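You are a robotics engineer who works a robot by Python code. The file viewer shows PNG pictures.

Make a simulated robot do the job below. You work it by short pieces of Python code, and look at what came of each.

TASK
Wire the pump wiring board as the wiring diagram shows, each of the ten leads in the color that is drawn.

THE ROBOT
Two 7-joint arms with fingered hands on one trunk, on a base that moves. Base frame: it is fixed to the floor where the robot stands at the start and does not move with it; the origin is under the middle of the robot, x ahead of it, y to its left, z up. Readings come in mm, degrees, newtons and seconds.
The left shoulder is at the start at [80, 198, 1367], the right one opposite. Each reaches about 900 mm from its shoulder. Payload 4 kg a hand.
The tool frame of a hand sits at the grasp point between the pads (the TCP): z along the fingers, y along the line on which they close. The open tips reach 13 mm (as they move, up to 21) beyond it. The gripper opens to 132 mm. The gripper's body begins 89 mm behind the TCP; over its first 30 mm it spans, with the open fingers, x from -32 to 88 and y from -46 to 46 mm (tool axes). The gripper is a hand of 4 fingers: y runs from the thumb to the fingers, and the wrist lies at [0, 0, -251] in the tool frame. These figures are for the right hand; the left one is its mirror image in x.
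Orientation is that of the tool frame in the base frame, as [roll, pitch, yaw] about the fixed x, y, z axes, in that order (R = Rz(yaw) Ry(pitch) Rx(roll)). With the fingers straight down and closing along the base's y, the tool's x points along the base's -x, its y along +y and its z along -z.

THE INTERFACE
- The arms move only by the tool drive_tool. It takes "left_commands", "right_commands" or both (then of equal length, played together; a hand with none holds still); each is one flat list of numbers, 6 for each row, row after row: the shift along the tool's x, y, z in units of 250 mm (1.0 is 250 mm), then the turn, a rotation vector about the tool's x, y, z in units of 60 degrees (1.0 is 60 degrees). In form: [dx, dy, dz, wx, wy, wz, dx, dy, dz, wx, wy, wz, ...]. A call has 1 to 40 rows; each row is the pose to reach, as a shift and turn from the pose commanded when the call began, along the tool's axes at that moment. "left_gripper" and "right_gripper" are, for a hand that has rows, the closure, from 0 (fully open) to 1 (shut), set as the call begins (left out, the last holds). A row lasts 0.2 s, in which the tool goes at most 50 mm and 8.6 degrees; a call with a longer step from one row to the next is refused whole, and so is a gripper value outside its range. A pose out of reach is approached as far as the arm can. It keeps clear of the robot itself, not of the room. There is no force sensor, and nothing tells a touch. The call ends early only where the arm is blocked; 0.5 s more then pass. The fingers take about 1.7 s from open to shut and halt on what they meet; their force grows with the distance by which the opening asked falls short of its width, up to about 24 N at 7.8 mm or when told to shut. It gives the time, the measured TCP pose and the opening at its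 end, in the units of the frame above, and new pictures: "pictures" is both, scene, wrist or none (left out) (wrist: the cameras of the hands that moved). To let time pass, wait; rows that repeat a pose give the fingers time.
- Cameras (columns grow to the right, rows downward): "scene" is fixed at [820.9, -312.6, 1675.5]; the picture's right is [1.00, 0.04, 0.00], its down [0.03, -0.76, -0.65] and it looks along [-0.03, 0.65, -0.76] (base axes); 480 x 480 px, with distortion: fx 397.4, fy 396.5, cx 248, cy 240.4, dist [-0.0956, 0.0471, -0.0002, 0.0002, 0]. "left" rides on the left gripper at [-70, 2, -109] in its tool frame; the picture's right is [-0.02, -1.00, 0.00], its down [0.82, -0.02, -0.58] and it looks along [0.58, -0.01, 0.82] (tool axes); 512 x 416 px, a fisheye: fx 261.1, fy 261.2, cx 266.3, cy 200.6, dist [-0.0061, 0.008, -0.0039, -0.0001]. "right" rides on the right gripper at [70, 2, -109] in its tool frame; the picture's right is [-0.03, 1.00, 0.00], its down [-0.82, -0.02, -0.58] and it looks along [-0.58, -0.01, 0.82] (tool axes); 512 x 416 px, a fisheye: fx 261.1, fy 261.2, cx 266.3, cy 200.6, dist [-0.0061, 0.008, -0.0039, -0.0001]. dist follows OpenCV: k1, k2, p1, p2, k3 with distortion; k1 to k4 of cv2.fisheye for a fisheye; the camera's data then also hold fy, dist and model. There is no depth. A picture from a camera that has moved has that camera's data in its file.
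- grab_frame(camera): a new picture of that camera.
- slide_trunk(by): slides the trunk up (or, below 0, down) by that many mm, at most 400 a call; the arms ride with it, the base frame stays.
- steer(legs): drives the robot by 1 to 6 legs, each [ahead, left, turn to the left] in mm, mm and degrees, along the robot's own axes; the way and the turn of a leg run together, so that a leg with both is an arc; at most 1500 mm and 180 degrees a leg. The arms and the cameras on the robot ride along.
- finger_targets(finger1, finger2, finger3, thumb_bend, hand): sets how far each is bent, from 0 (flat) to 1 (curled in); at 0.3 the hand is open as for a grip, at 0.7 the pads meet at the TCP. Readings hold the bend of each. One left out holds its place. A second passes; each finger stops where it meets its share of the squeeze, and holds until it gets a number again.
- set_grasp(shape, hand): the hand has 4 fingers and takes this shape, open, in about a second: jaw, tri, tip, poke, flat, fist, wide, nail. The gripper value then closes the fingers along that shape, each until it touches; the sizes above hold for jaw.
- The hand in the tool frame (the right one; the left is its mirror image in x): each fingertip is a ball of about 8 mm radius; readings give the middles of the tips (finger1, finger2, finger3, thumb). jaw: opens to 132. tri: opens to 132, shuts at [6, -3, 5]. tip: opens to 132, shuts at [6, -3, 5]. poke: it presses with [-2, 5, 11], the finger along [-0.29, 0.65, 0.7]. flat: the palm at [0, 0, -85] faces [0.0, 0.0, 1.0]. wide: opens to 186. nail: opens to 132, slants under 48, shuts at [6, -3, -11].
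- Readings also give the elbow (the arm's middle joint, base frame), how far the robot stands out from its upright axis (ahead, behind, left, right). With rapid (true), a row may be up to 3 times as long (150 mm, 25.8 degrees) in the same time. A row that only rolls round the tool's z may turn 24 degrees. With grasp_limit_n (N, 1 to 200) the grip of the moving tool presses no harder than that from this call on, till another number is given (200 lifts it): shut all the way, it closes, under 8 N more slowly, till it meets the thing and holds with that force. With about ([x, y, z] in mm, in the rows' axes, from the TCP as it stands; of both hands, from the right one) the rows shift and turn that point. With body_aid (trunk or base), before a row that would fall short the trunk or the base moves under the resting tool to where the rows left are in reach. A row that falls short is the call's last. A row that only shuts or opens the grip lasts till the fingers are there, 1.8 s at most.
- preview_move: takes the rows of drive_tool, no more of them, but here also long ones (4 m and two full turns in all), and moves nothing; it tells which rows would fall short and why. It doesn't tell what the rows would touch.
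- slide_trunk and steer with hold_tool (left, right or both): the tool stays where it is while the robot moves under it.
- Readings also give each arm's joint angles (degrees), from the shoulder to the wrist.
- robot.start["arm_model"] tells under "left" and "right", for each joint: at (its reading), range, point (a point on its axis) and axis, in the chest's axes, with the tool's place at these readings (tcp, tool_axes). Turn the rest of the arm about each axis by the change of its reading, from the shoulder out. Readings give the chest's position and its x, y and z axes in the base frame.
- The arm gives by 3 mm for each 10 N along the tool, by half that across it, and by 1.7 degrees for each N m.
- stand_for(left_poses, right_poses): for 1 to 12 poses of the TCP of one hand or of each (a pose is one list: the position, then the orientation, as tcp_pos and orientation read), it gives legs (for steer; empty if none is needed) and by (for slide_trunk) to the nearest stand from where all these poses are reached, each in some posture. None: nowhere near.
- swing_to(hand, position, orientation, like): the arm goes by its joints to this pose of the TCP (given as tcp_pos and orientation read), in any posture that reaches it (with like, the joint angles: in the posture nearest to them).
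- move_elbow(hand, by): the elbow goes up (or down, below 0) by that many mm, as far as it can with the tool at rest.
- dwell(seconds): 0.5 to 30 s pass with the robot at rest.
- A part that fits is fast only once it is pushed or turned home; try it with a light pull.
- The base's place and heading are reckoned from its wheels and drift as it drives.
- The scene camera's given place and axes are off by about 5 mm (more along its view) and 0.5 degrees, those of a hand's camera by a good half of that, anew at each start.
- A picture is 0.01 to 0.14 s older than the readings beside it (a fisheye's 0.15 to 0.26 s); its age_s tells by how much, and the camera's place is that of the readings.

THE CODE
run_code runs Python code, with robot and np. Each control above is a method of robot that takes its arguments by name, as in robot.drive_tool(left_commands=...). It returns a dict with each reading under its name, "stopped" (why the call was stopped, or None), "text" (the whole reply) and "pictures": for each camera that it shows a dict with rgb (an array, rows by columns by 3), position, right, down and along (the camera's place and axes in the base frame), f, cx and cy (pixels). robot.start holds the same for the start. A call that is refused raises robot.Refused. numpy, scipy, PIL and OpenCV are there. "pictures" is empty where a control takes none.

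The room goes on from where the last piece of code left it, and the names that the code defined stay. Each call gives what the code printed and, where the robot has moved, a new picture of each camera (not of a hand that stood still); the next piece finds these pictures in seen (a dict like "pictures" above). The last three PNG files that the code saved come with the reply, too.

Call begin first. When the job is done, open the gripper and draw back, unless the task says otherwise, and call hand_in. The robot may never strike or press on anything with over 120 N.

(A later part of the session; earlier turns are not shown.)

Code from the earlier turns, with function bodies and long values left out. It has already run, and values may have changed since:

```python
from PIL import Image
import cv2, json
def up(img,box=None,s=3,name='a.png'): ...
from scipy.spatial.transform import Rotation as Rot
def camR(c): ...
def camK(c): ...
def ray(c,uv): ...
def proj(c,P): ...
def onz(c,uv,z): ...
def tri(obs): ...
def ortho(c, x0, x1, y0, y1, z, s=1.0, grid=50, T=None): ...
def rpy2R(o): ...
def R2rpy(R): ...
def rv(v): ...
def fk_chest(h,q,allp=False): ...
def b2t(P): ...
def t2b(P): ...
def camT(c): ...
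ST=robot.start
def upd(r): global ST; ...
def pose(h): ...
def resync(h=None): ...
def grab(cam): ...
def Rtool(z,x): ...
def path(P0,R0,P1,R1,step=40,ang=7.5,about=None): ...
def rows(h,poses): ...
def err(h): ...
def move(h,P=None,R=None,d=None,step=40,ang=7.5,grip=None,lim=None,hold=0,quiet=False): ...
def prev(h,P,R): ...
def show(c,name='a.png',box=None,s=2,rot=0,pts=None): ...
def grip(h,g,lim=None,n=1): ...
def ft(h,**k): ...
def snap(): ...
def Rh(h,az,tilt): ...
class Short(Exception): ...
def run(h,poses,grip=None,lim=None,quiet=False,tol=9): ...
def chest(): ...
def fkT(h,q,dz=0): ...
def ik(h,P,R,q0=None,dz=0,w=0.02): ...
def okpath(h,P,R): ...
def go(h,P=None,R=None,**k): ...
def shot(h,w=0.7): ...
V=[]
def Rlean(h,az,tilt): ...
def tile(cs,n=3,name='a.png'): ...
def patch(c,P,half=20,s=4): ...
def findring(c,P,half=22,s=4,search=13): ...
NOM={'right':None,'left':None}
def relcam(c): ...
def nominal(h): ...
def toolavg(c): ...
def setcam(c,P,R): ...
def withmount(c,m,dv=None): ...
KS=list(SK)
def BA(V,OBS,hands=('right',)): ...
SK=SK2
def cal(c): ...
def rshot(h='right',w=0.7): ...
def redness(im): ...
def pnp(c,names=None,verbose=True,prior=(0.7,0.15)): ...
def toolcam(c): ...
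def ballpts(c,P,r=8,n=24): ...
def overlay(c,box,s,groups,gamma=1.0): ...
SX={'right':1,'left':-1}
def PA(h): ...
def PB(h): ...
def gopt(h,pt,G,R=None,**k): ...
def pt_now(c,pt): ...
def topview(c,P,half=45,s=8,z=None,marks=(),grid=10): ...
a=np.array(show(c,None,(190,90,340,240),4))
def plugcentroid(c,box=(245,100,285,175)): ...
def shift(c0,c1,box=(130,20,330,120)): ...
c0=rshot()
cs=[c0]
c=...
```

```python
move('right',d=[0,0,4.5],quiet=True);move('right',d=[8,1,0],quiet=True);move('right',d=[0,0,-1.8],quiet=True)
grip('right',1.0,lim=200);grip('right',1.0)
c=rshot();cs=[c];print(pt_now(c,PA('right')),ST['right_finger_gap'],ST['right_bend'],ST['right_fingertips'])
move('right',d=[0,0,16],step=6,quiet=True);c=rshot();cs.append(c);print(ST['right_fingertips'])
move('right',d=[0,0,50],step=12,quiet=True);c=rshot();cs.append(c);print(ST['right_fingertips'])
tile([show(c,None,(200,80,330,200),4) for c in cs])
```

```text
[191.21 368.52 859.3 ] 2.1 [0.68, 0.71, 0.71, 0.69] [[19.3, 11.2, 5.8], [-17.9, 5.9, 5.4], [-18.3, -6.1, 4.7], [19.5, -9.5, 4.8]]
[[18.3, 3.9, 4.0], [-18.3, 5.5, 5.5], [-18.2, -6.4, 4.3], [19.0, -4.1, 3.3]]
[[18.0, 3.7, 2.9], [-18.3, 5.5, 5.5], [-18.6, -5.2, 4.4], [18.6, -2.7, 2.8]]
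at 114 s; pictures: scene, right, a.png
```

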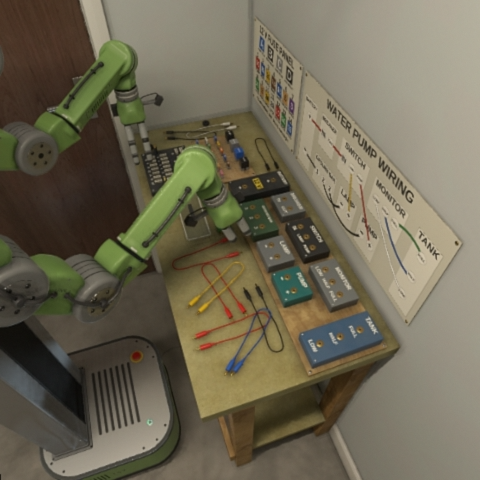

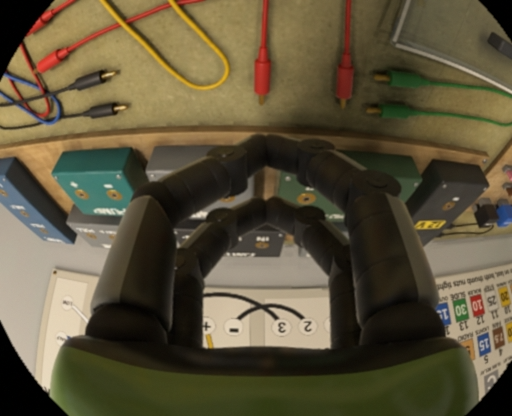

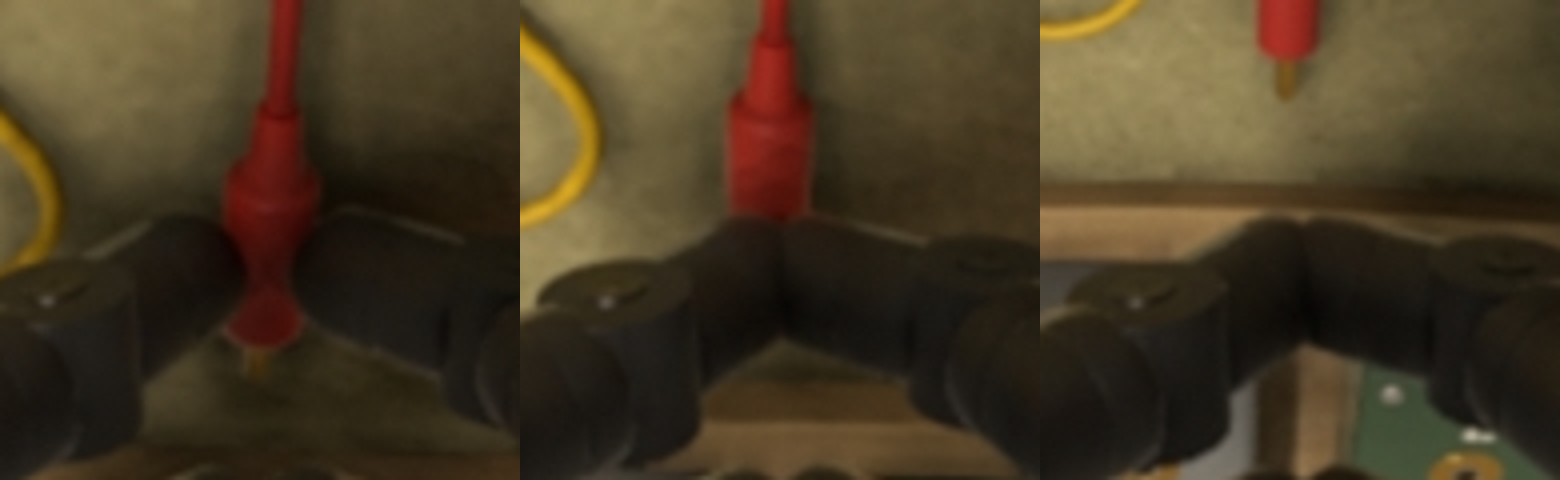

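```python
def planeview(c,O,ex,ey,w,h,s,gamma=1.0,grid=10):
    "rectified picture on a plane: O the centre, ex to the right, ey downward"
    u,v=np.meshgrid(np.arange(int(w*s))/s-w/2,np.arange(int(h*s))/s-h/2)
    P=np.array(O,float)+u[...,None]*np.array(ex,float)+v[...,None]*np.array(ey,float)
    uv=proj(c,P.reshape(-1,3)).astype(np.float32).reshape(*u.shape,2)
    im=cv2.remap(c['rgb'],uv[...,0],uv[...,1],cv2.INTER_CUBIC)
    if gamma!=1: im=(255*(im/255.)**gamma).astype(np.uint8)
    if grid:
        for a in np.arange(-(w//2//grid)*grid,w/2,grid):
            for b in np.arange(-(h//2//grid)*grid,h/2,grid):
                cv2.drawMarker(im,(int((a+w/2)*s),int((b+h/2)*s)),(255,0,255) if (a==0 or b==0) else (255,255,255),cv2.MARKER_CROSS,5,1)
    return im
go('right',[110,300,960],Rh('right',180,0),quiet=True)
ims=[]
for sh in ['jaw','tri','nail']:
    upd(robot.set_grasp(shape=sh,hand='right'));grip('right',0.86);c=rshot()
    print(sh,ST['right_finger_gap'],ST['right_fingertips'])
    ims.append(planeview(toolcam(c),[18,0,-20],[0,1,0],[0,0,1],170,90,5,.55))
tile(ims,1)
```

```text
jaw 17.0 [[17.9, 16.6, 5.4], [-18.5, 16.6, 4.7], [-18.4, -16.9, 4.9], [19.3, -16.5, 6.3]]
tri 18.2 [[18.5, 16.7, 6.2], [-17.8, 17.9, 5.5], [-18.4, -16.7, 4.7], [19.5, -17.6, 5.0]]
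nail 17.5 [[18.2, 16.3, -10.9], [-18.0, 17.1, -11.0], [-18.4, -17.1, -11.4], [18.1, -16.8, -11.0]]
at 128 s; pictures: scene, right, a.png
```

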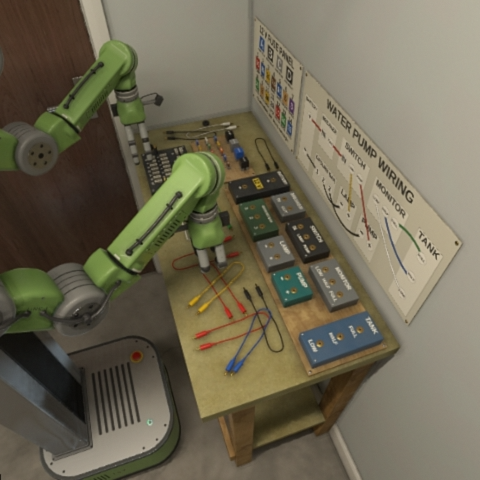

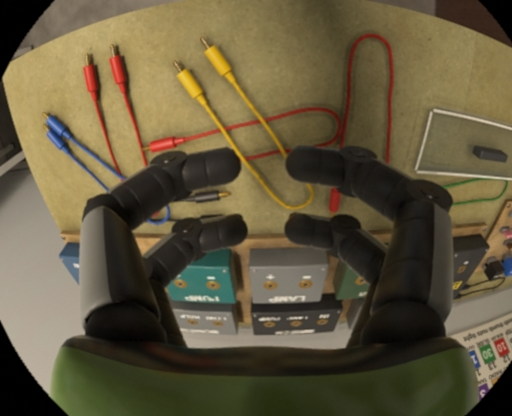

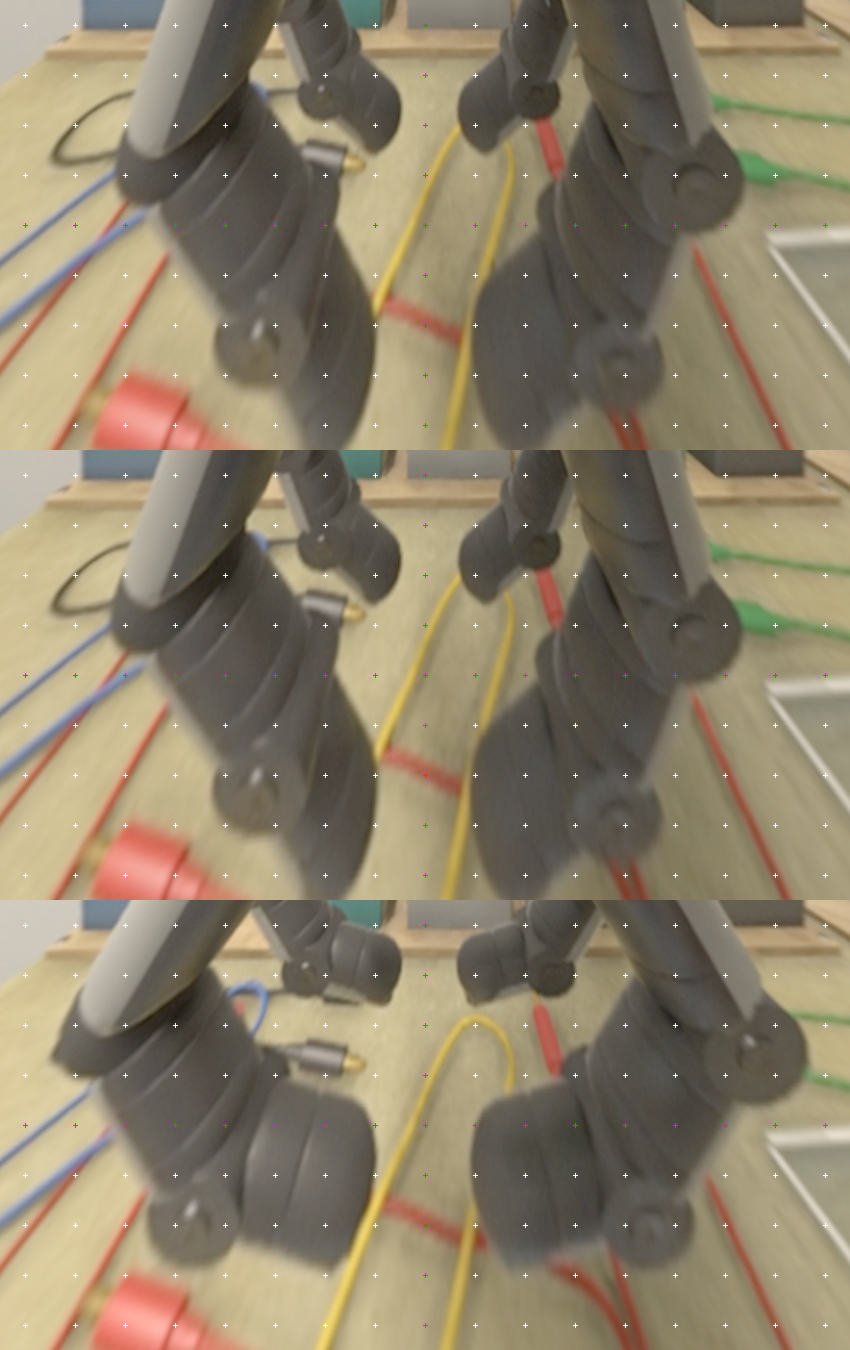

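```python
go('right',[120,130,1030],Rh('right',180,0),quiet=True)
for P,R in [([100,700,1020],Rh('left',-90,0)),([200,600,1000],Rh('left',180,0))]:
    print(ik('left',np.array(P),R))
    go('left',P,R)
VL=[]
for P,R in [([310,520,960],Rh('left',180,0)),([330,420,950],Rlean('left',-60,20)),([340,450,950],Rlean('left',0,20)),([300,540,955],Rlean('left',35,12)),([290,330,970],Rlean('left',-20,5))]:
    go('left',P,R,quiet=True);VL.append(shot('left'))
rs=[relcam(v) for v in VL];print([r[0] for r in rs])
NOM['left']=(np.array([-70,1.5,-108.7]),Rot.from_matrix([r[1] for r in rs]).mean().as_matrix())
for v in VL: v['tavg']=toolavg(v)
VV=V+VL;OBS2=[]
for i,v in enumerate(VV):
    o=[];c=withmount(v,np.zeros(6))
    for k,P in SK.items():
        b=findring(c,P,search=8)
        if b and b[2]>.85 and np.linalg.norm(P-v['position'])<270: OBS2.append((i,k,proj(c,b[0])));o.append(k)
    print(i,o)
m,SK3=BA(VV,OBS2,('right','left'))
print(np.array([SK3[k]-SK[k] for k in KS]).mean(0))
```

```text
(array([  24.56,  -21.39,   70.98,   67.93,   72.47, -162.  ,   47.69]), np.float64(0.010150129803417342))
left at [ 100.98  701.34 1022.  ] err [0.98 1.34 2.  ] [ 0.1  0.1 -0.1] gap 131.7 q [24.7, -22.7, 73.6, 66.1, 70.3, -159.8, 45.4]
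(array([   7.26,    4.27,   41.95,   71.33,   72.49, -162.  ,  -25.01]), np.float64(0.021171931982898524))
left at [198.31 600.   999.4 ] err [-1.69  0.   -0.6 ] [-0.2 -0.1 -0. ] gap 131.7 q [7.4, 3.5, 42.2, 72.3, 73.5, -162.9, -24.3]
[array([ -70.53,    2.33, -108.55]), array([ -69.79,    2.34, -108.34]), array([ -70.92,    2.08, -108.56]), array([ -70.9 ,    0.02, -106.51]), array([ -68.72,    2.37, -108.66])]
0 ['B-', 'BrIN', 'BrOUT', 'SwIN', 'SwL', 'G1', 'G2', 'G3', 'L-', 'L+', 'P-']
1 ['B+', 'B-', 'BrIN', 'BrOUT', 'SwIN', 'SwL', 'G1']
2 ['B-', 'BrIN', 'BrOUT', 'SwIN', 'G1', 'G2', 'G3']
3 ['BrIN', 'SwIN', 'SwL', 'SwP', 'MFULL', 'G1', 'G2', 'G3', 'L-', 'L+', 'P-', 'P+']
4 ['SwL', 'SwP', 'MLOW', 'MHALF', 'MFULL', 'L-', 'L+', 'P-', 'P+']
5 ['SwP', 'MLOW', 'MHALF', 'MFULL', 'THALF', 'P+']
6 ['MHALF', 'MFULL', 'TFULL', 'THALF', 'TLOW', 'P-', 'P+']
7 ['B+', 'B-', 'BrIN', 'BrOUT', 'G1', 'G2', 'G3', 'L-']
8 ['BrIN', 'BrOUT', 'SwIN', 'SwL', 'G2', 'G3', 'L-', 'L+']
9 ['B-', 'BrIN', 'BrOUT', 'SwIN', 'G1', 'G2', 'G3', 'L-', 'L+']
10 ['B+', 'B-', 'BrIN', 'SwIN', 'SwL', 'G1', 'G2']
11 ['SwIN', 'SwL', 'SwP', 'G1', 'G2', 'G3', 'L-', 'L+', 'P-']
mount [[-0.34  0.79 -1.04 -0.09 -0.39  0.05]
 [-0.17 -2.88  1.69  0.02  0.14  0.24]] sd [0.53 0.45 1.23 0.08 0.09 0.1  0.59 0.54 1.26 0.09 0.1  0.11] z 891.5170114584766 1.2986340437421888 rms px 0.079102335322163
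[[-0.05 -0.36 -0.08 -0.05  0.   -0.01]
 [-0.27  0.2   0.17 -0.01  0.01 -0.04]
 [ 0.32  0.13  0.14  0.04  0.01  0.02]
 [-0.36  0.01  0.28  0.01 -0.   -0.01]
 [ 0.02  0.06 -0.6   0.    0.04  0.08]
 [ 0.26 -0.05  0.5  -0.02 -0.02 -0.04]
 [-0.22  0.14 -0.44 -0.01  0.02  0.02]
 [ 0.18  0.05 -0.25  0.03  0.   -0.02]
 [ 0.13  0.22 -0.49  0.03 -0.02 -0.04]
 [ 0.43  0.28  0.1  -0.05 -0.04  0.02]
 [-0.37 -0.39  0.34 -0.01  0.01  0.02]
 [-0.06 -0.42  0.16 -0.01 -0.   -0.01]]
[-0.18  0.14  0.62]
at 150 s; pictures: scene, right, left
```

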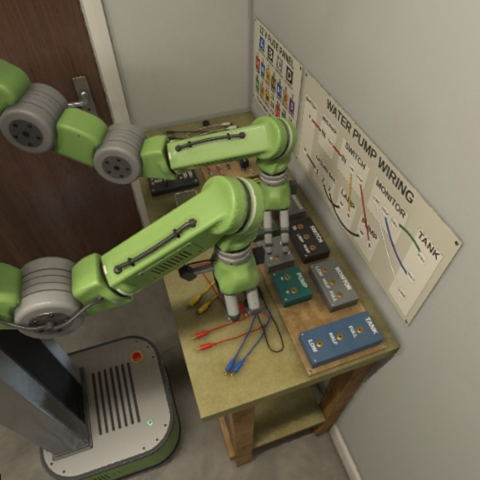

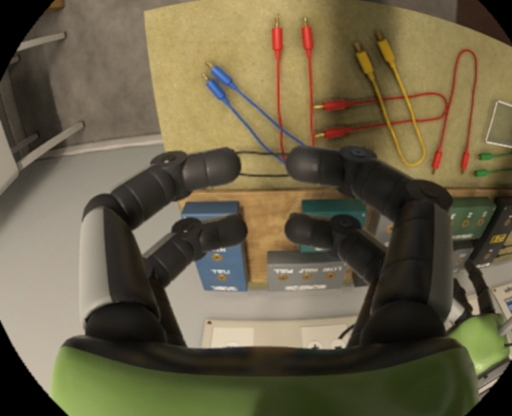

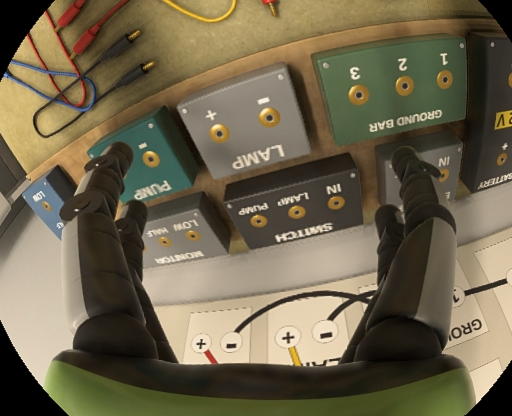

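```python
SK=SK3;MT={'right':m[0],'left':m[1]};ZT=852.0
go('left',[200,520,1040],Rh('left',180,0),quiet=True)
print(ik('left',np.array([150,430,1030]),Rh('left',-90,85)))
go('left',[150,500,1040],Rh('left',-135,30),quiet=True) if False else None
for R in [Rh('left',-135,0),Rh('left',-90,0)]:
    print(ik('left',np.array([150,520,1040]),R))
print(ST['left_joint angles'])
print(ik('left',np.array([150,430,1030]),Rlean('left',-90,60)))
print(ik('right',np.array([150,330,1080]),Rh('right',-90,0)))
```

```text
(array([  19.46,   -8.86,   59.64,   26.17,  132.87, -138.01,   37.07]), np.float64(0.014561043134092667))
(array([  -3.13,  -21.05,   80.56,   56.69,   68.17, -157.24,   26.04]), np.float64(0.008883422758519208))
(array([  -3.14,  -23.88,   87.09,   50.29,   61.81, -149.88,   64.68]), np.float64(0.015406112659008342))
[-3.1, -2.9, 62.8, 58.5, 74.5, -164.3, -13.0]
(array([  15.12,   -5.84,   37.94,   73.21,  119.91, -143.52, -117.15]), np.float64(0.026415586277121077))
(array([-25.15, -10.46,  87.56,  38.45, 113.44, 155.42, -41.15]), np.float64(0.017210400076988205))
at 152 s; pictures: scene, left
```

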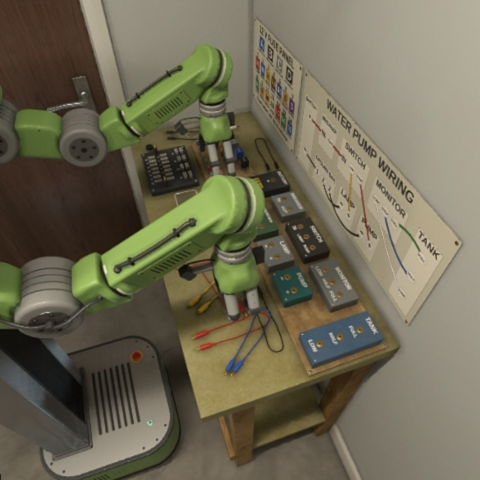

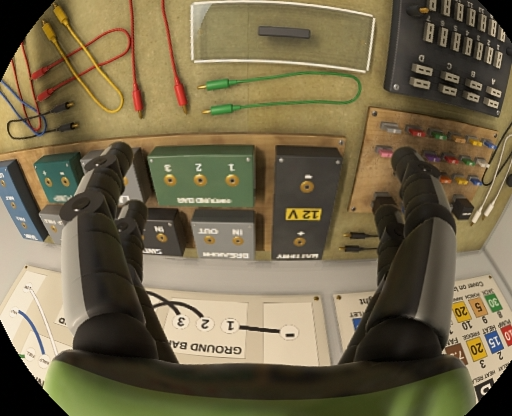

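```python
go('left',[150,500,1040],Rlean('left',-90,20),quiet=True)
go('left',[150,435,1020],Rlean('left',-90,55))
go('right',[150,250,1020],Rh('right',-90,0),quiet=True)
go('right',[150,355,1015],Rh('right',-90,0))
def camin(c,T):
    "camera c in the frame T=(P,R)"
    P,R=T;return setcam(c,R.T@(c['position']-P),R.T@camR(c))
ims=[]
for sh,g in [('nail',0.86),('nail',0.95),('jaw',0.86),('jaw',0.93)]:
    upd(robot.set_grasp(shape=sh,hand='right'));grip('right',g);cr=rshot();cl=rshot('left')
    print(sh,ST['right_finger_gap'],ST['right_fingertips'])
    ims.append(planeview(camin(cl,cr['T']),[-18,0,-20],[0,1,0],[0,0,1],150,90,5,.6))
tile(ims,2)
```

```text
left at [ 149.15  432.95 1021.3 ] err [-0.85 -2.05  1.3 ] [ 0.3  -0.17  0.25] gap 131.7 q [13.7, -12.2, 49.7, 67.3, 112.1, -141.0, -120.9]
right at [ 150.25  355.61 1018.3 ] err [0.25 0.61 3.3 ] [ 0.2 -0.2 -0.1] gap 17.5 q [-27.7, -7.7, 70.8, 48.9, 121.7, 145.8, -30.3]
nail 17.7 [[18.0, 16.9, -10.3], [-17.1, 17.1, -10.8], [-18.3, -16.8, -11.5], [18.9, -18.1, -11.1]]
nail 6.8 [[17.5, 10.8, -11.7], [-18.5, 11.2, -11.2], [-17.5, -10.4, -10.7], [19.4, -10.4, -11.7]]
jaw 17.8 [[18.0, 18.0, 5.5], [-18.1, 17.5, 5.0], [-17.4, -16.8, 5.4], [18.9, -16.7, 5.0]]
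jaw 9.5 [[17.6, 12.4, 5.0], [-18.2, 11.9, 5.5], [-18.5, -11.5, 4.7], [17.9, -12.7, 5.4]]
at 181 s; pictures: scene, right, left, a.png
```

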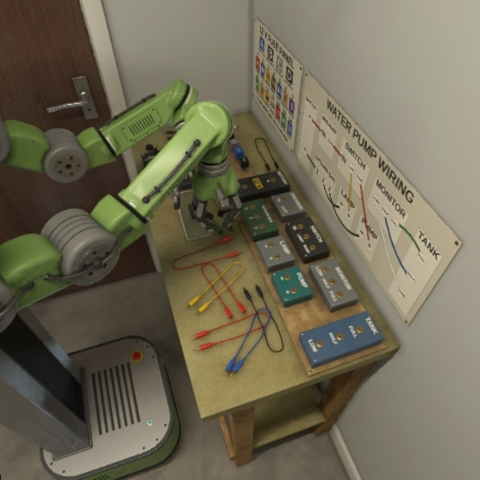

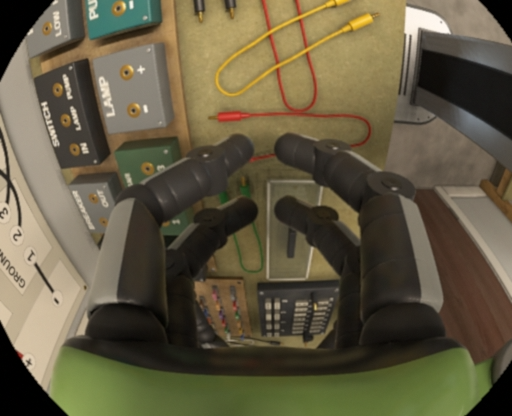

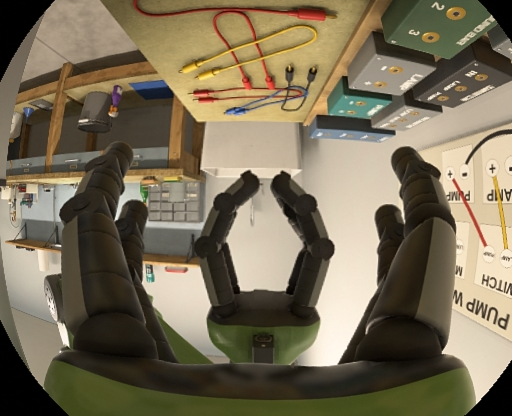

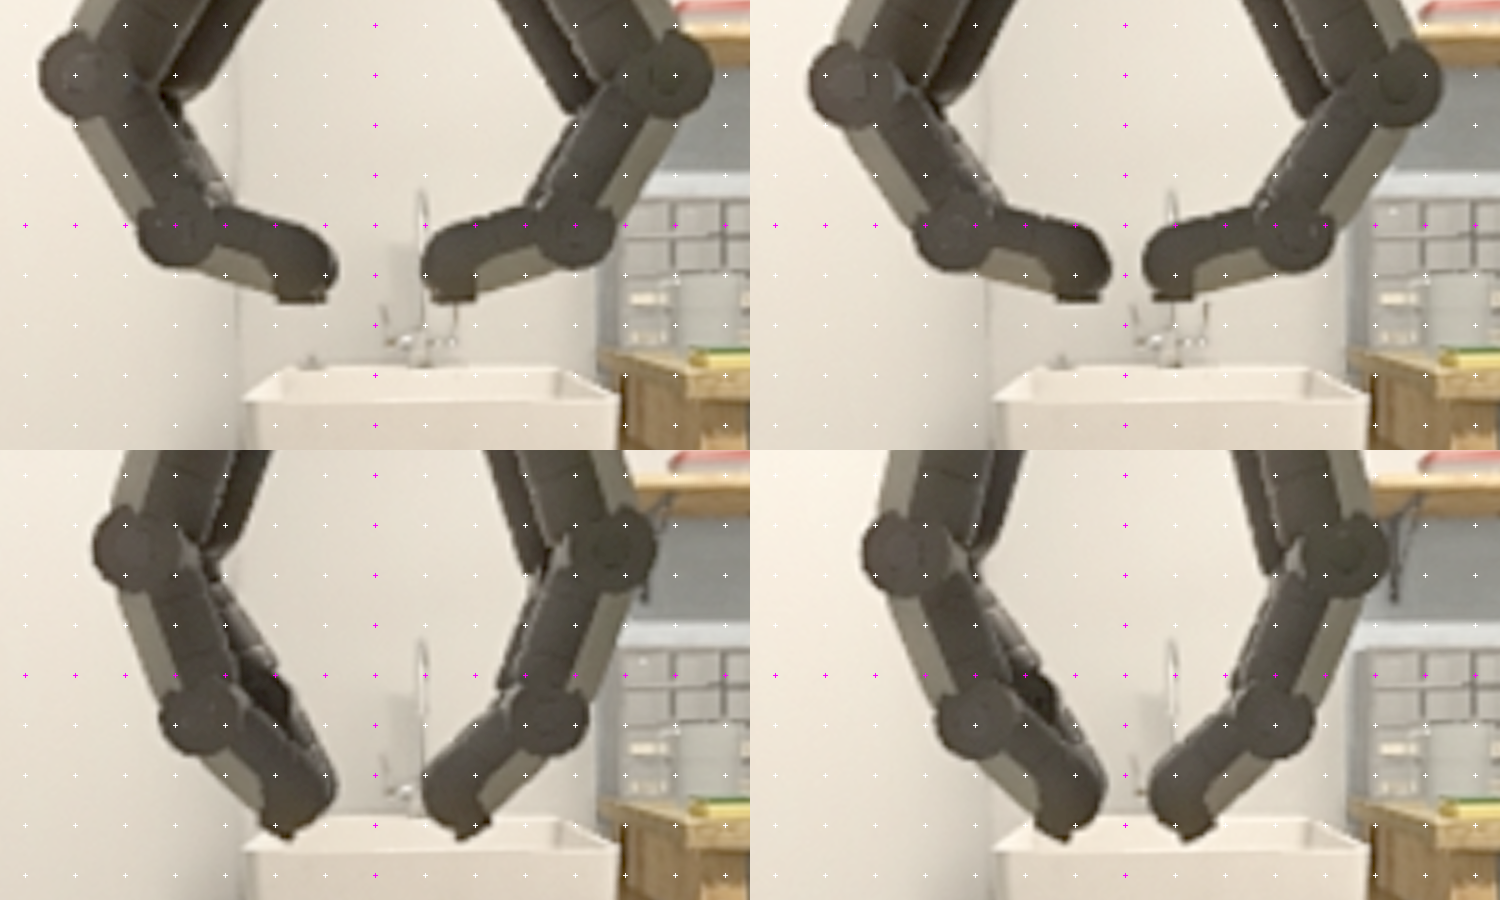

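```python
go('left',[150,560,1050],Rlean('left',-90,40),quiet=True)
go('left',[120,680,1050],Rlean('left',-45,20),quiet=True)
go('right',[170,370,960],Rh('right',-20,0),quiet=True)
upd(robot.set_grasp(shape='nail',hand='right'));grip('right',0.845)
def PN(h,side=1): return np.array([18.*SX[h]*side,0,-11.5])
gopt('right',PN('right'),[194,368,ZT+7+30],Rh('right',-3,0))
c=rshot();print(pt_now(c,PN('right')),ST['right_finger_gap'])
Image.fromarray(topview(c,[194,368],60,7,marks=[[194,368]])).save('a.png')
```

```text
right at [176.22 368.09 878.4 ] err [ 0.2  -0.85  0.9 ] [0.3  0.08 0.1 ] gap 19.6 q [-27.6, 2.4, 52.3, 35.6, 144.7, 109.9, -94.8]
[194.48 366.91 890.76] 19.6
at 192 s; pictures: scene, right, left, a.png
```

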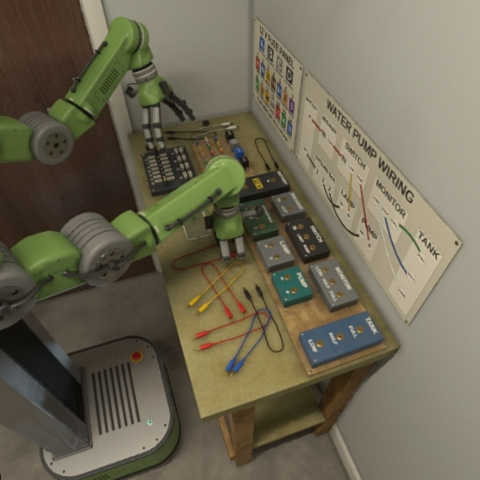

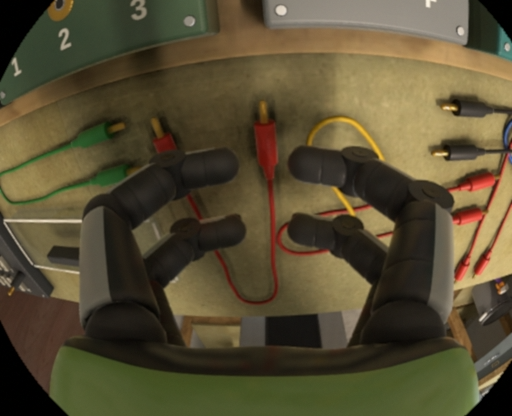

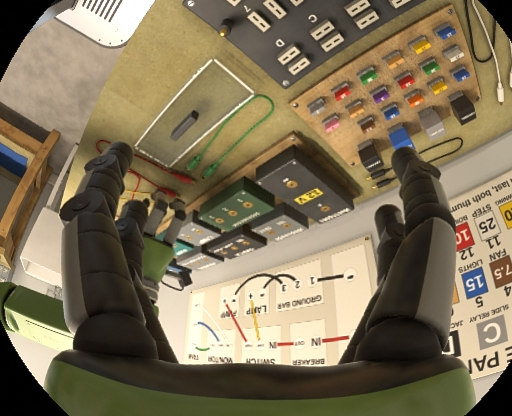

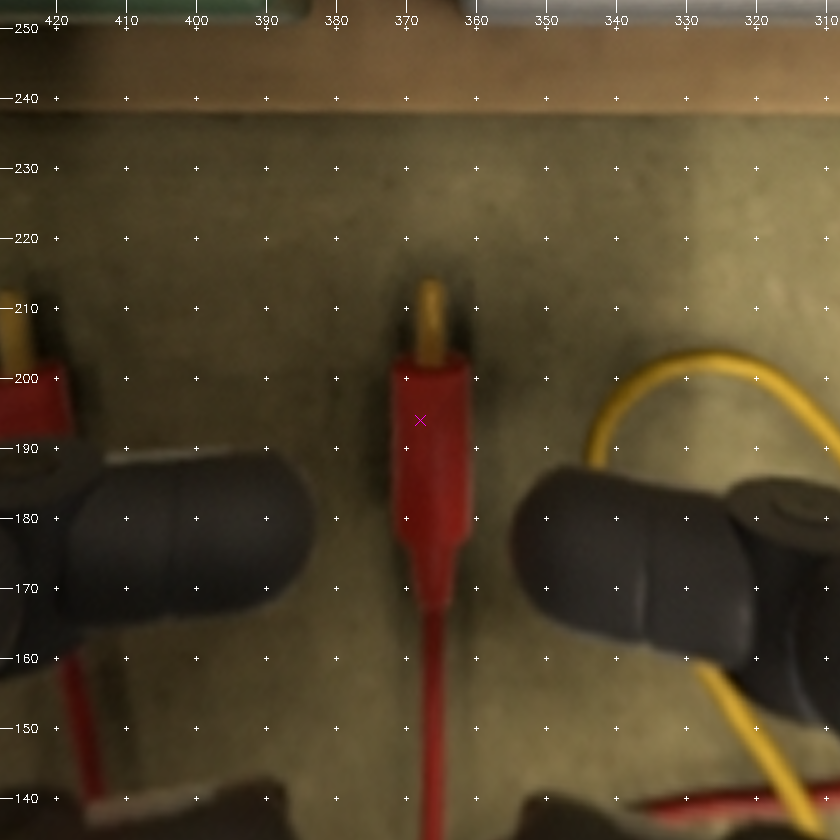

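```python
G=np.array([189,366.4,ZT+6.8])
move('right',d=G+[0,0,8]-pt_now(c,PN('right')),R=Rh('right',0,0)@np.eye(3),step=10,quiet=True)
c=rshot();print(pt_now(c,PN('right')),err('right'))
move('right',d=G-[0,0,0.7]-pt_now(c,PN('right')),step=4,quiet=True)
c=rshot();cs=[c];print(pt_now(c,PN('right')),err('right'))
grip('right',1.0,lim=5);grip('right',1.0)
c=rshot();cs.append(c);print(pt_now(c,PN('right')),ST['right_finger_gap'],ST['right_bend'],ST['right_fingertips'])
move('right',d=[0,0,32],step=8,quiet=True);c=rshot();cs.append(c);print(ST['right_fingertips'])
tile([show(c,None,(200,90,330,250),4) for c in cs])
```

```text
[189.96 366.84 866.06] (array([ 2.15, -1.08,  0.46]), array([ 0.1, -0.3,  0.1]))
[186.89 368.64 859.26] (array([-0.18,  1.12,  2.21]), array([ 0.1, -0.5,  0. ]))
[186.95 367.85 859.24] 2.6 [0.73, 0.75, 0.75, 0.59] [[17.7, 10.8, -11.2], [-18.0, 7.8, -9.6], [-18.1, -7.2, -10.2], [19.2, -10.8, -11.3]]
[[18.8, 9.4, -12.5], [-18.0, 7.8, -9.6], [-18.1, -7.2, -10.2], [19.2, -10.8, -11.3]]
at 200 s; pictures: scene, right, a.png
```

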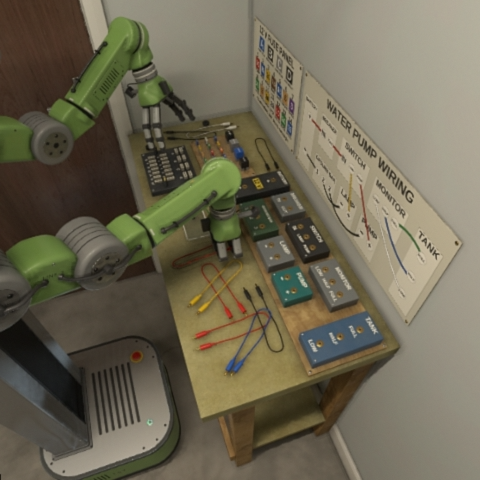

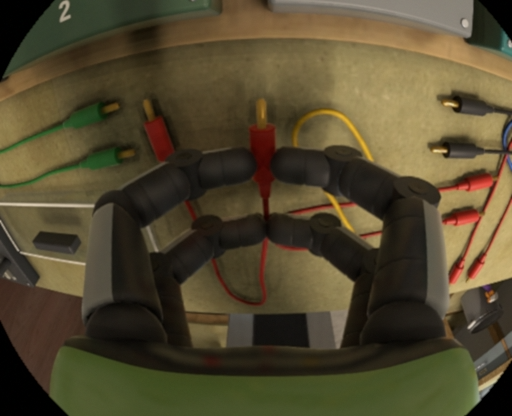

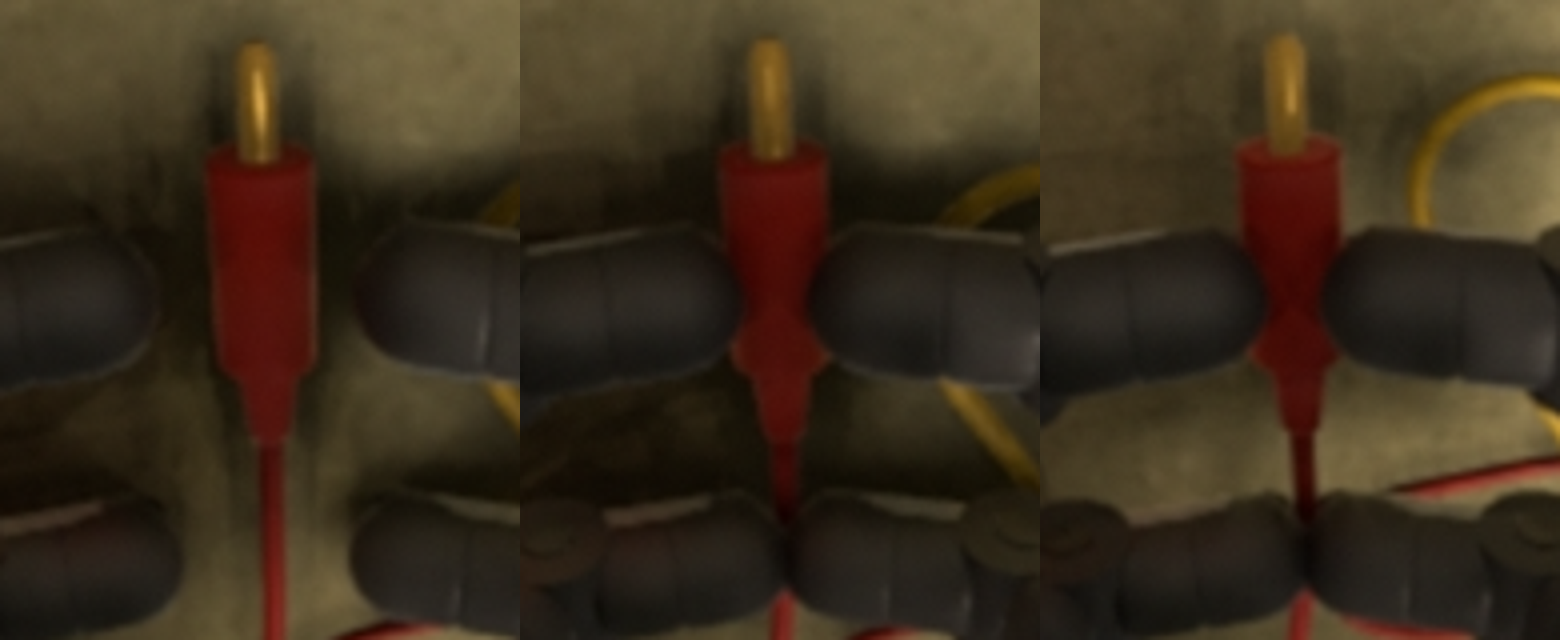

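```python
move('right',[150,330,960],step=20,quiet=True)
go('left',[150,560,1040],Rlean('left',-90,40),quiet=True)
go('left',[160,440,975],Rlean('left',-90,55),quiet=True)
cr=rshot();cl=rshot('left');print(ST['right_fingertips'])
a=planeview(camin(cl,cr['T']),[0,0,-10],[1,0,0],[0,0,1],150,110,5,.6)
go('right',[160,350,960],Rh('right',80,0),step=20,quiet=True)
cr=rshot();cl=rshot('left');print(ST['right_fingertips'])
b=planeview(camin(cl,cr['T']),[18,0,-10],[0,-1,0],[0,0,1],100,70,8,.6)
tile([a,b],2)
```

```text
[[18.8, 9.4, -12.5], [-18.0, 7.8, -9.6], [-18.1, -7.2, -10.2], [19.2, -10.8, -11.3]]
PREVIEW: right hand would fall short: row 11 (row 11: joint 3, 4, 7 at its end (1 is at the shoulder); short by 1.0 mm and 5.0 degrees; another posture of the arm reaches the last pose; with body_aid the robot looks for a place from which the rows are in reach)
right fingertips at the last pose, as now bent (base frame): [[740.0, 317.0, 970.0], [745.0, 281.0, 968.0], [731.0, 279.0, 968.0], [720.0, 314.0, 969.0]]
Traceback (most recent call last):
  File "code33", line 7, in <module>
    go('right',[160,350,960],Rh('right',80,0),step=20,quiet=True)
    ~~^^^^^^^^^^^^^^^^^^^^^^^^^^^^^^^^^^^^^^^^^^^^^^^^^^^^^^^^^^^
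  File "code13", line 22, in go
    if not okpath(h,P,R): raise Short()
                          ^^^^^^^^^^^^^
Short
at 206 s; pictures: scene, right, left
```

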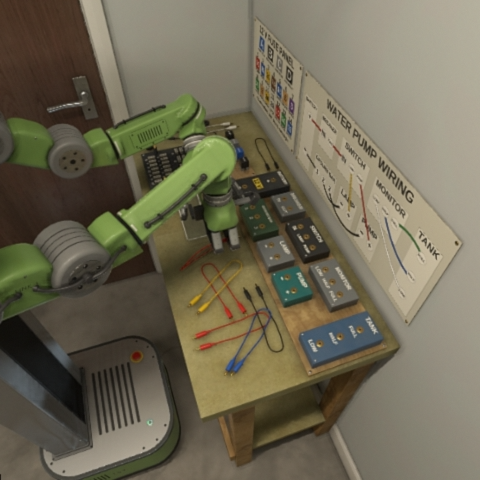

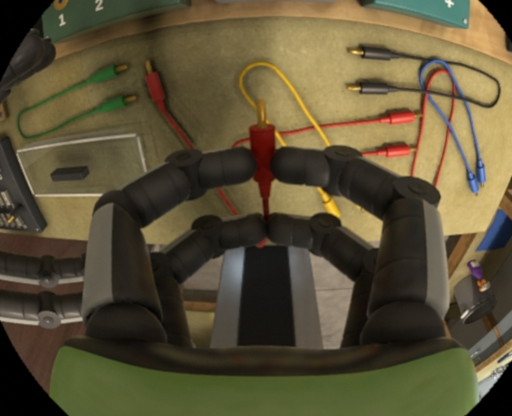

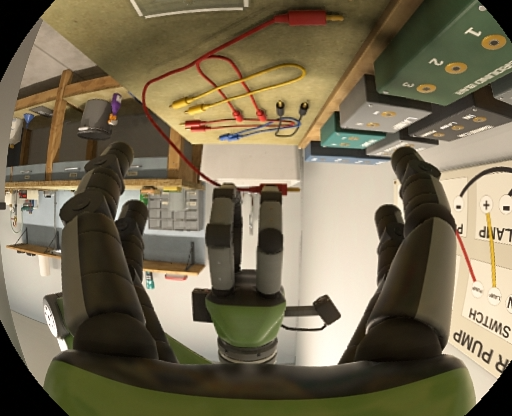

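```python
go('right',[160,350,960],Rh('right',-85,0),step=20,quiet=True)
cr=rshot();cl=rshot('left');print(ST['right_fingertips'])
b=planeview(camin(cl,cr['T']),[18,0,-10],[0,1,0],[0,0,1],100,70,8,.6)
tile([a,b],2)
```

```text
[[17.7, 10.0, -10.9], [-18.0, 7.8, -9.6], [-18.1, -7.2, -10.2], [19.2, -10.8, -11.3]]
at 210 s; pictures: scene, right, a.png
```

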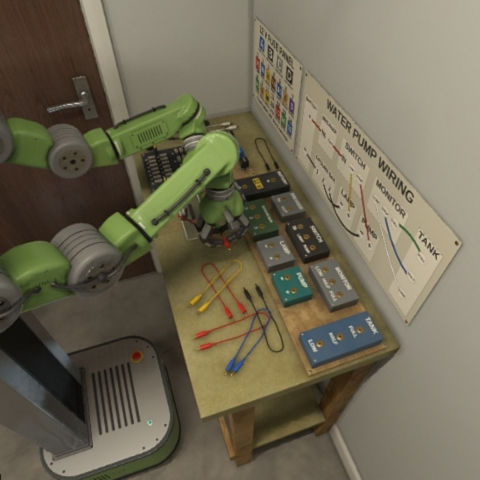

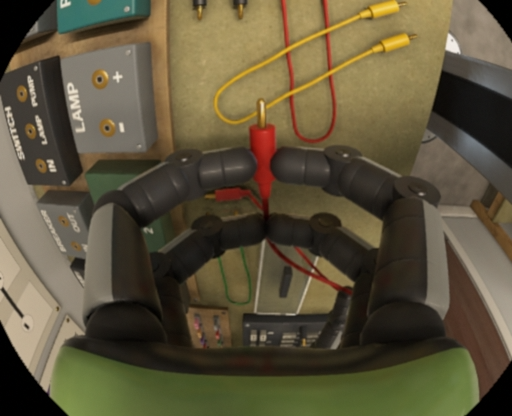

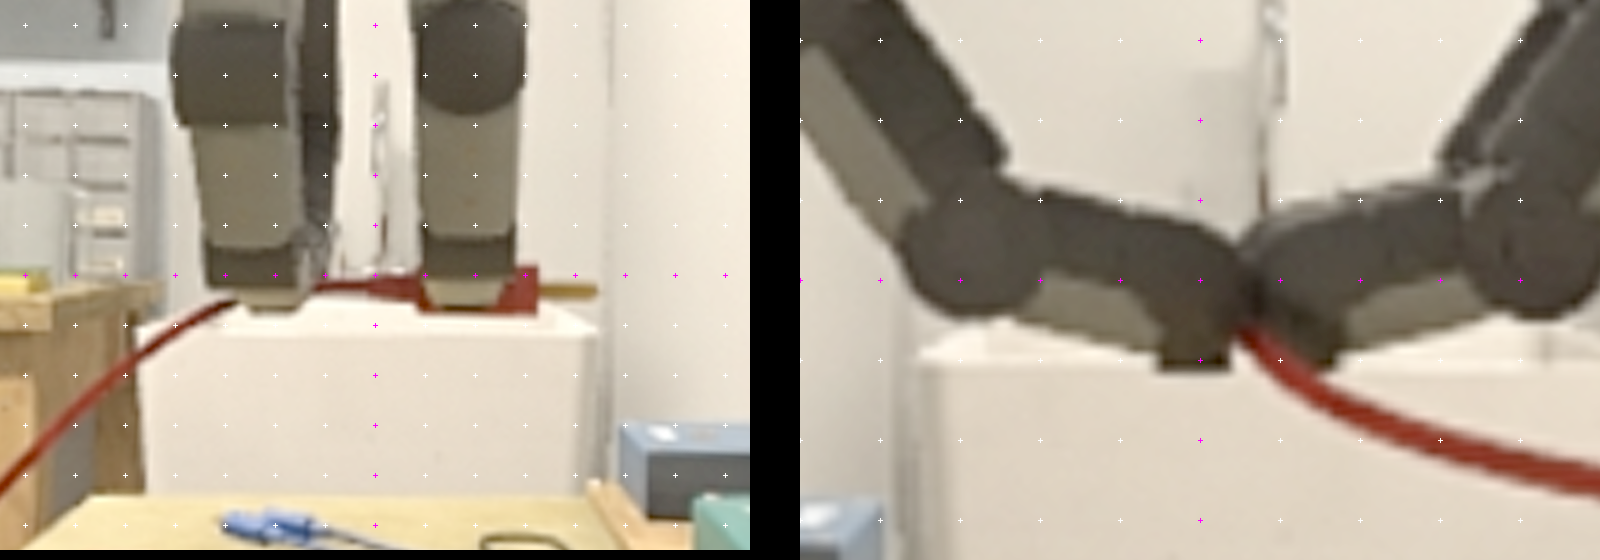

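```python
go('right',[150,345,935],Rh('right',0,0),step=20,quiet=True)
def sideview():
    cr=rshot();cl=rshot('left');print(ST['right_fingertips'],ST['right_bend'])
    return np.hstack([planeview(camin(cl,cr['T']),[10,0,-10],[1,0,0],[0,0,1],120,70,5,.6),np.array(show(cr,None,(200,90,330,207),3))[:350]])
ims=[sideview()]
ft('right',finger2=0.55,finger3=0.55);ims.append(sideview())
grip('right',1.0,lim=12,n=3);ft('right',finger2=0.55,finger3=0.55);ims.append(sideview())
tile(ims,1)
```

```text
[[17.7, 10.0, -10.9], [-18.0, 7.8, -9.6], [-18.1, -7.2, -10.2], [19.2, -10.8, -11.3]] [0.74, 0.75, 0.75, 0.59]
{'finger2': 0.55, 'finger3': 0.55} 5.7 [0.74, 0.71, 0.71, 0.59] [[17.7, 10.0, -10.9], [-17.8, 12.9, -6.3], [-17.6, -13.2, -6.6], [19.0, -9.9, -10.7]]
[[17.7, 10.0, -10.9], [-17.6, 14.9, -6.0], [-17.7, -15.6, -4.8], [19.1, -11.6, -11.2]] [0.74, 0.7, 0.7, 0.59]
{'finger2': 0.55, 'finger3': 0.55} 5.2 [0.74, 0.67, 0.67, 0.59] [[17.7, 10.0, -10.9], [-18.4, 19.2, -4.6], [-18.3, -19.0, -4.3], [18.8, -10.1, -11.3]]
[[17.7, 10.0, -10.9], [-17.9, 20.1, -3.2], [-17.8, -19.4, -2.1], [18.8, -10.1, -11.3]] [0.74, 0.65, 0.66, 0.59]
at 220 s; pictures: scene, right, a.png
```

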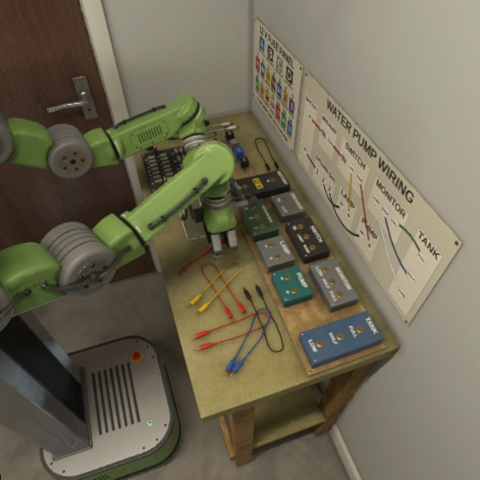

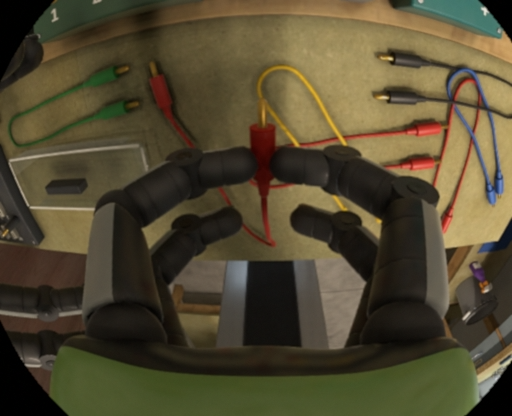

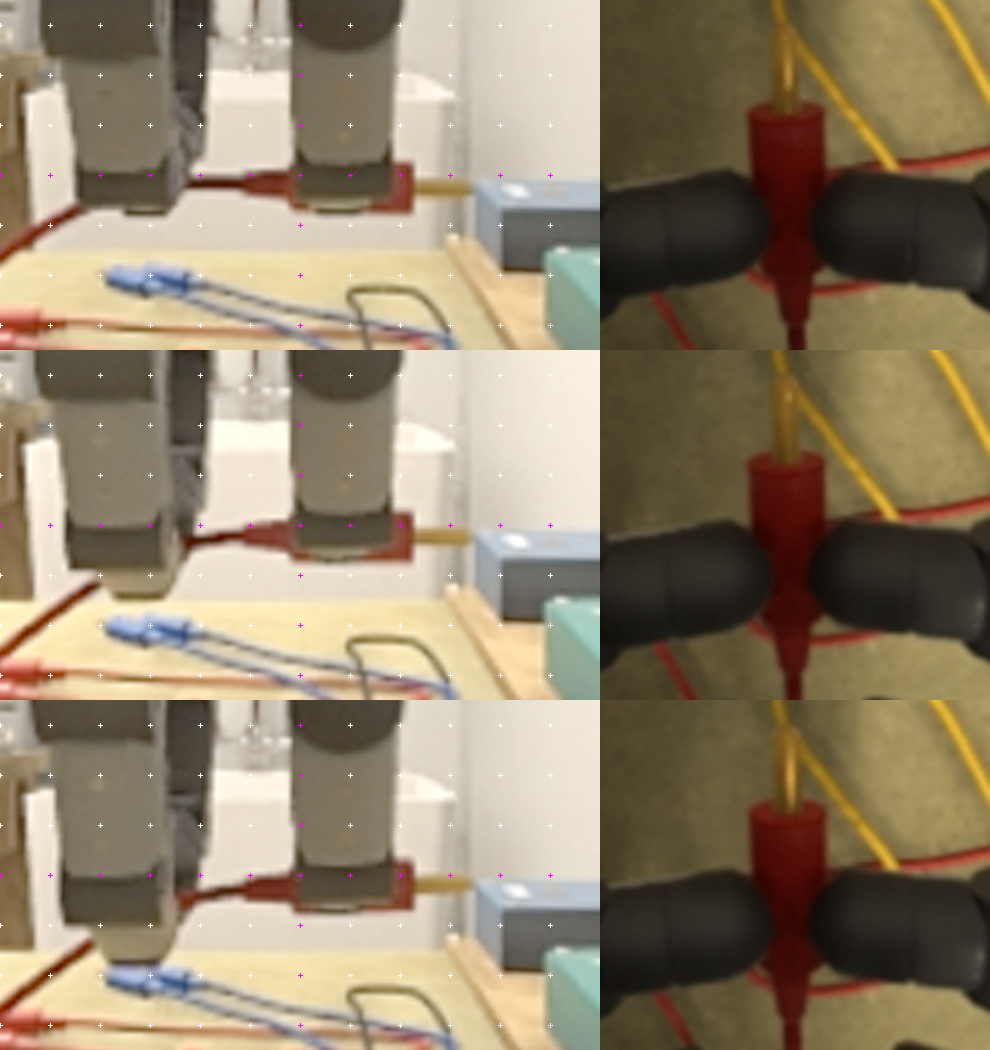

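```python
go('left',[150,560,1040],Rlean('left',-90,40),quiet=True)
grip('right',0.99,lim=8,n=1);upd(robot.dwell(seconds=2));print(ST['right_shape'],ST['right_bend'],ST['right_fingertips'])
c=rshot();show(c,'a.png',(150,60,380,300),3)
```

```text
nail [0.74, 0.76, 0.76, 0.58] [[17.7, 10.0, -10.9], [-17.8, 6.3, -11.5], [-18.4, -5.8, -11.9], [19.1, -11.1, -10.7]]
at 225 s; pictures: scene, left, a.png
```

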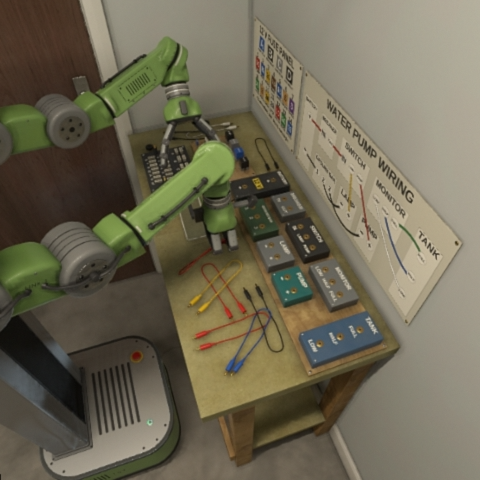

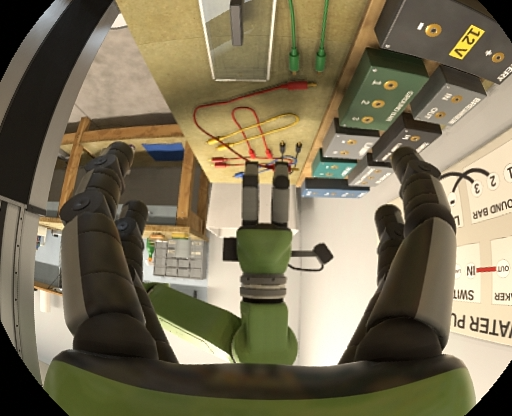

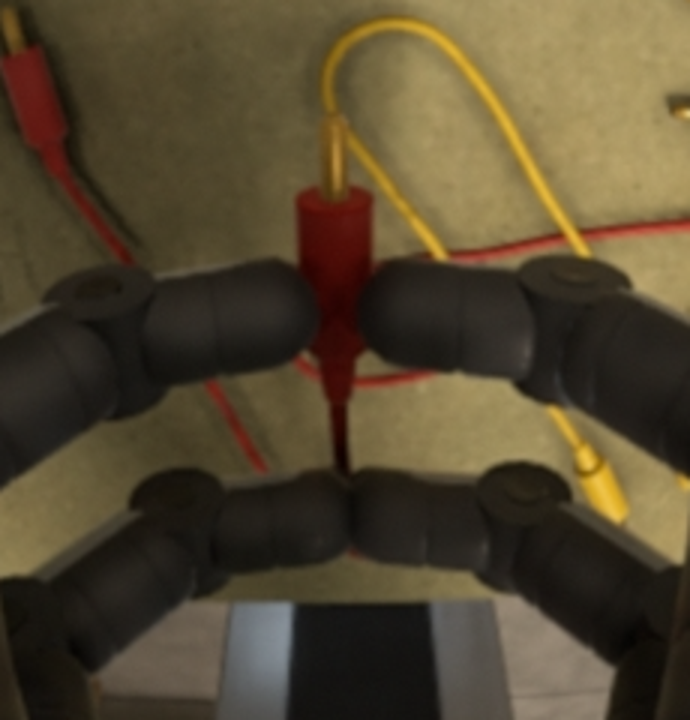

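```python
gopt('right',PN('right'),[172,372,ZT+7+15],Rh('right',0,0),step=15,quiet=True)
c=rshot();move('right',d=np.array([172,372,ZT+8.0])-pt_now(c,PN('right')),step=5,quiet=True)
grip('right',0.85,lim=30);upd(robot.dwell(seconds=0.5))
move('right',d=[0,0,60],step=15,quiet=True)
c=rshot();Image.fromarray(topview(c,[150,380],90,4.5,grid=20)).save('a.png')
for hold,ins,sg in [('right','left',-1),('left','right',1)]:
    for yaw in (30,45):
        Rt=Rlean(ins,sg*yaw,22);Rho=Rh(hold,sg*yaw-sg*90,80)
        for G in ([200,346+sg*-40,1000],[150,346,1000],[100,346,1000]):
            G=np.array(G,float)
            qi,ei=ik(ins,G-Rt@PA(ins),Rt);qh,eh=ik(hold,G-Rho@PN(hold),Rho)
            print(hold,yaw,G,'ins',qi.round(),round(ei,1),'hold',qh.round(),round(eh,1),'elbow',fkT(hold,qh)[2][3].round())
```

```text
right 30 [ 200.  386. 1000.] ins [ -18.  -18.   66.   66.   42. -113.  -65.] 0.0 hold [ -5. -34.  84.  17. 112. -63.  -5.] 0.1 elbow [-183.  152. 1180.]
right 30 [ 150.  346. 1000.] ins [ -26.  -26.   67.   73.   39. -114.  -56.] 0.0 hold [  2. -49.  89.  26. 112. -71.  -3.] 0.1 elbow [-232.  147. 1184.]
right 30 [ 100.  346. 1000.] ins [ -30.  -35.   67.   84.   39. -116.  -51.] 0.0 hold [  2. -62.  88.  38. 112. -71.  -4.] 0.1 elbow [-280.  148. 1187.]
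right 45 [ 200.  386. 1000.] ins [ -15.  -16.   66.   64.   49. -115.  -80.] 0.0 hold [-14. -46.  86.  27. 119. -37. -19.] 0.1 elbow [-227.  150. 1177.]
right 45 [ 150.  346. 1000.] ins [ -23.  -25.   67.   72.   47. -116.  -72.] 0.0 hold [ -8. -61.  86.  41. 117. -44. -15.] 0.1 elbow [-281.  141. 1181.]
right 45 [ 100.  346. 1000.] ins [ -26.  -34.   67.   83.   47. -118.  -67.] 0.0 hold [-10. -64.  69.  65. 112. -41. -10.] 0.1 elbow [-340.  129. 1162.]
left 30 [ 200.  306. 1000.] ins [-18. -11.  50.  79. 144. 120.  38.] 0.0 hold [ -28.   25.  -12.  129.   83. -162. -170.] 247.8 elbow [-115.  475. 1092.]
left 30 [ 150.  346. 1000.] ins [-26. -15.  49.  87. 139. 123.  44.] 0.0 hold [ -27.   17.  -12.  140.   83. -162. -170.] 239.9 elbow [-154.  497. 1075.]
left 30 [ 100.  346. 1000.] ins [-30. -22.  47.  98. 135. 126.  46.] 0.0 hold [ -35.   10.  -10.  145.   76. -162. -170.] 230.9 elbow [-189.  505. 1066.]
left 45 [ 200.  306. 1000.] ins [-15. -11.  53.  75. 149. 121.  22.] 0.0 hold [ -34.   25.  -12.  128.   70. -162. -170.] 229.4 elbow [-122.  463. 1092.]
left 45 [ 150.  346. 1000.] ins [-23. -16.  52.  84. 145. 123.  28.] 0.0 hold [ -35.   16.  -12.  139.   68. -162. -170.] 220.5 elbow [-162.  488. 1074.]
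left 45 [ 100.  346. 1000.] ins [-27. -24.  51.  95. 142. 126.  30.] 0.0 hold [ -44.   10.  -12.  145.   59. -162. -170.] 210.7 elbow [-198.  501. 1066.]
at 231 s; pictures: scene, right, a.png
```

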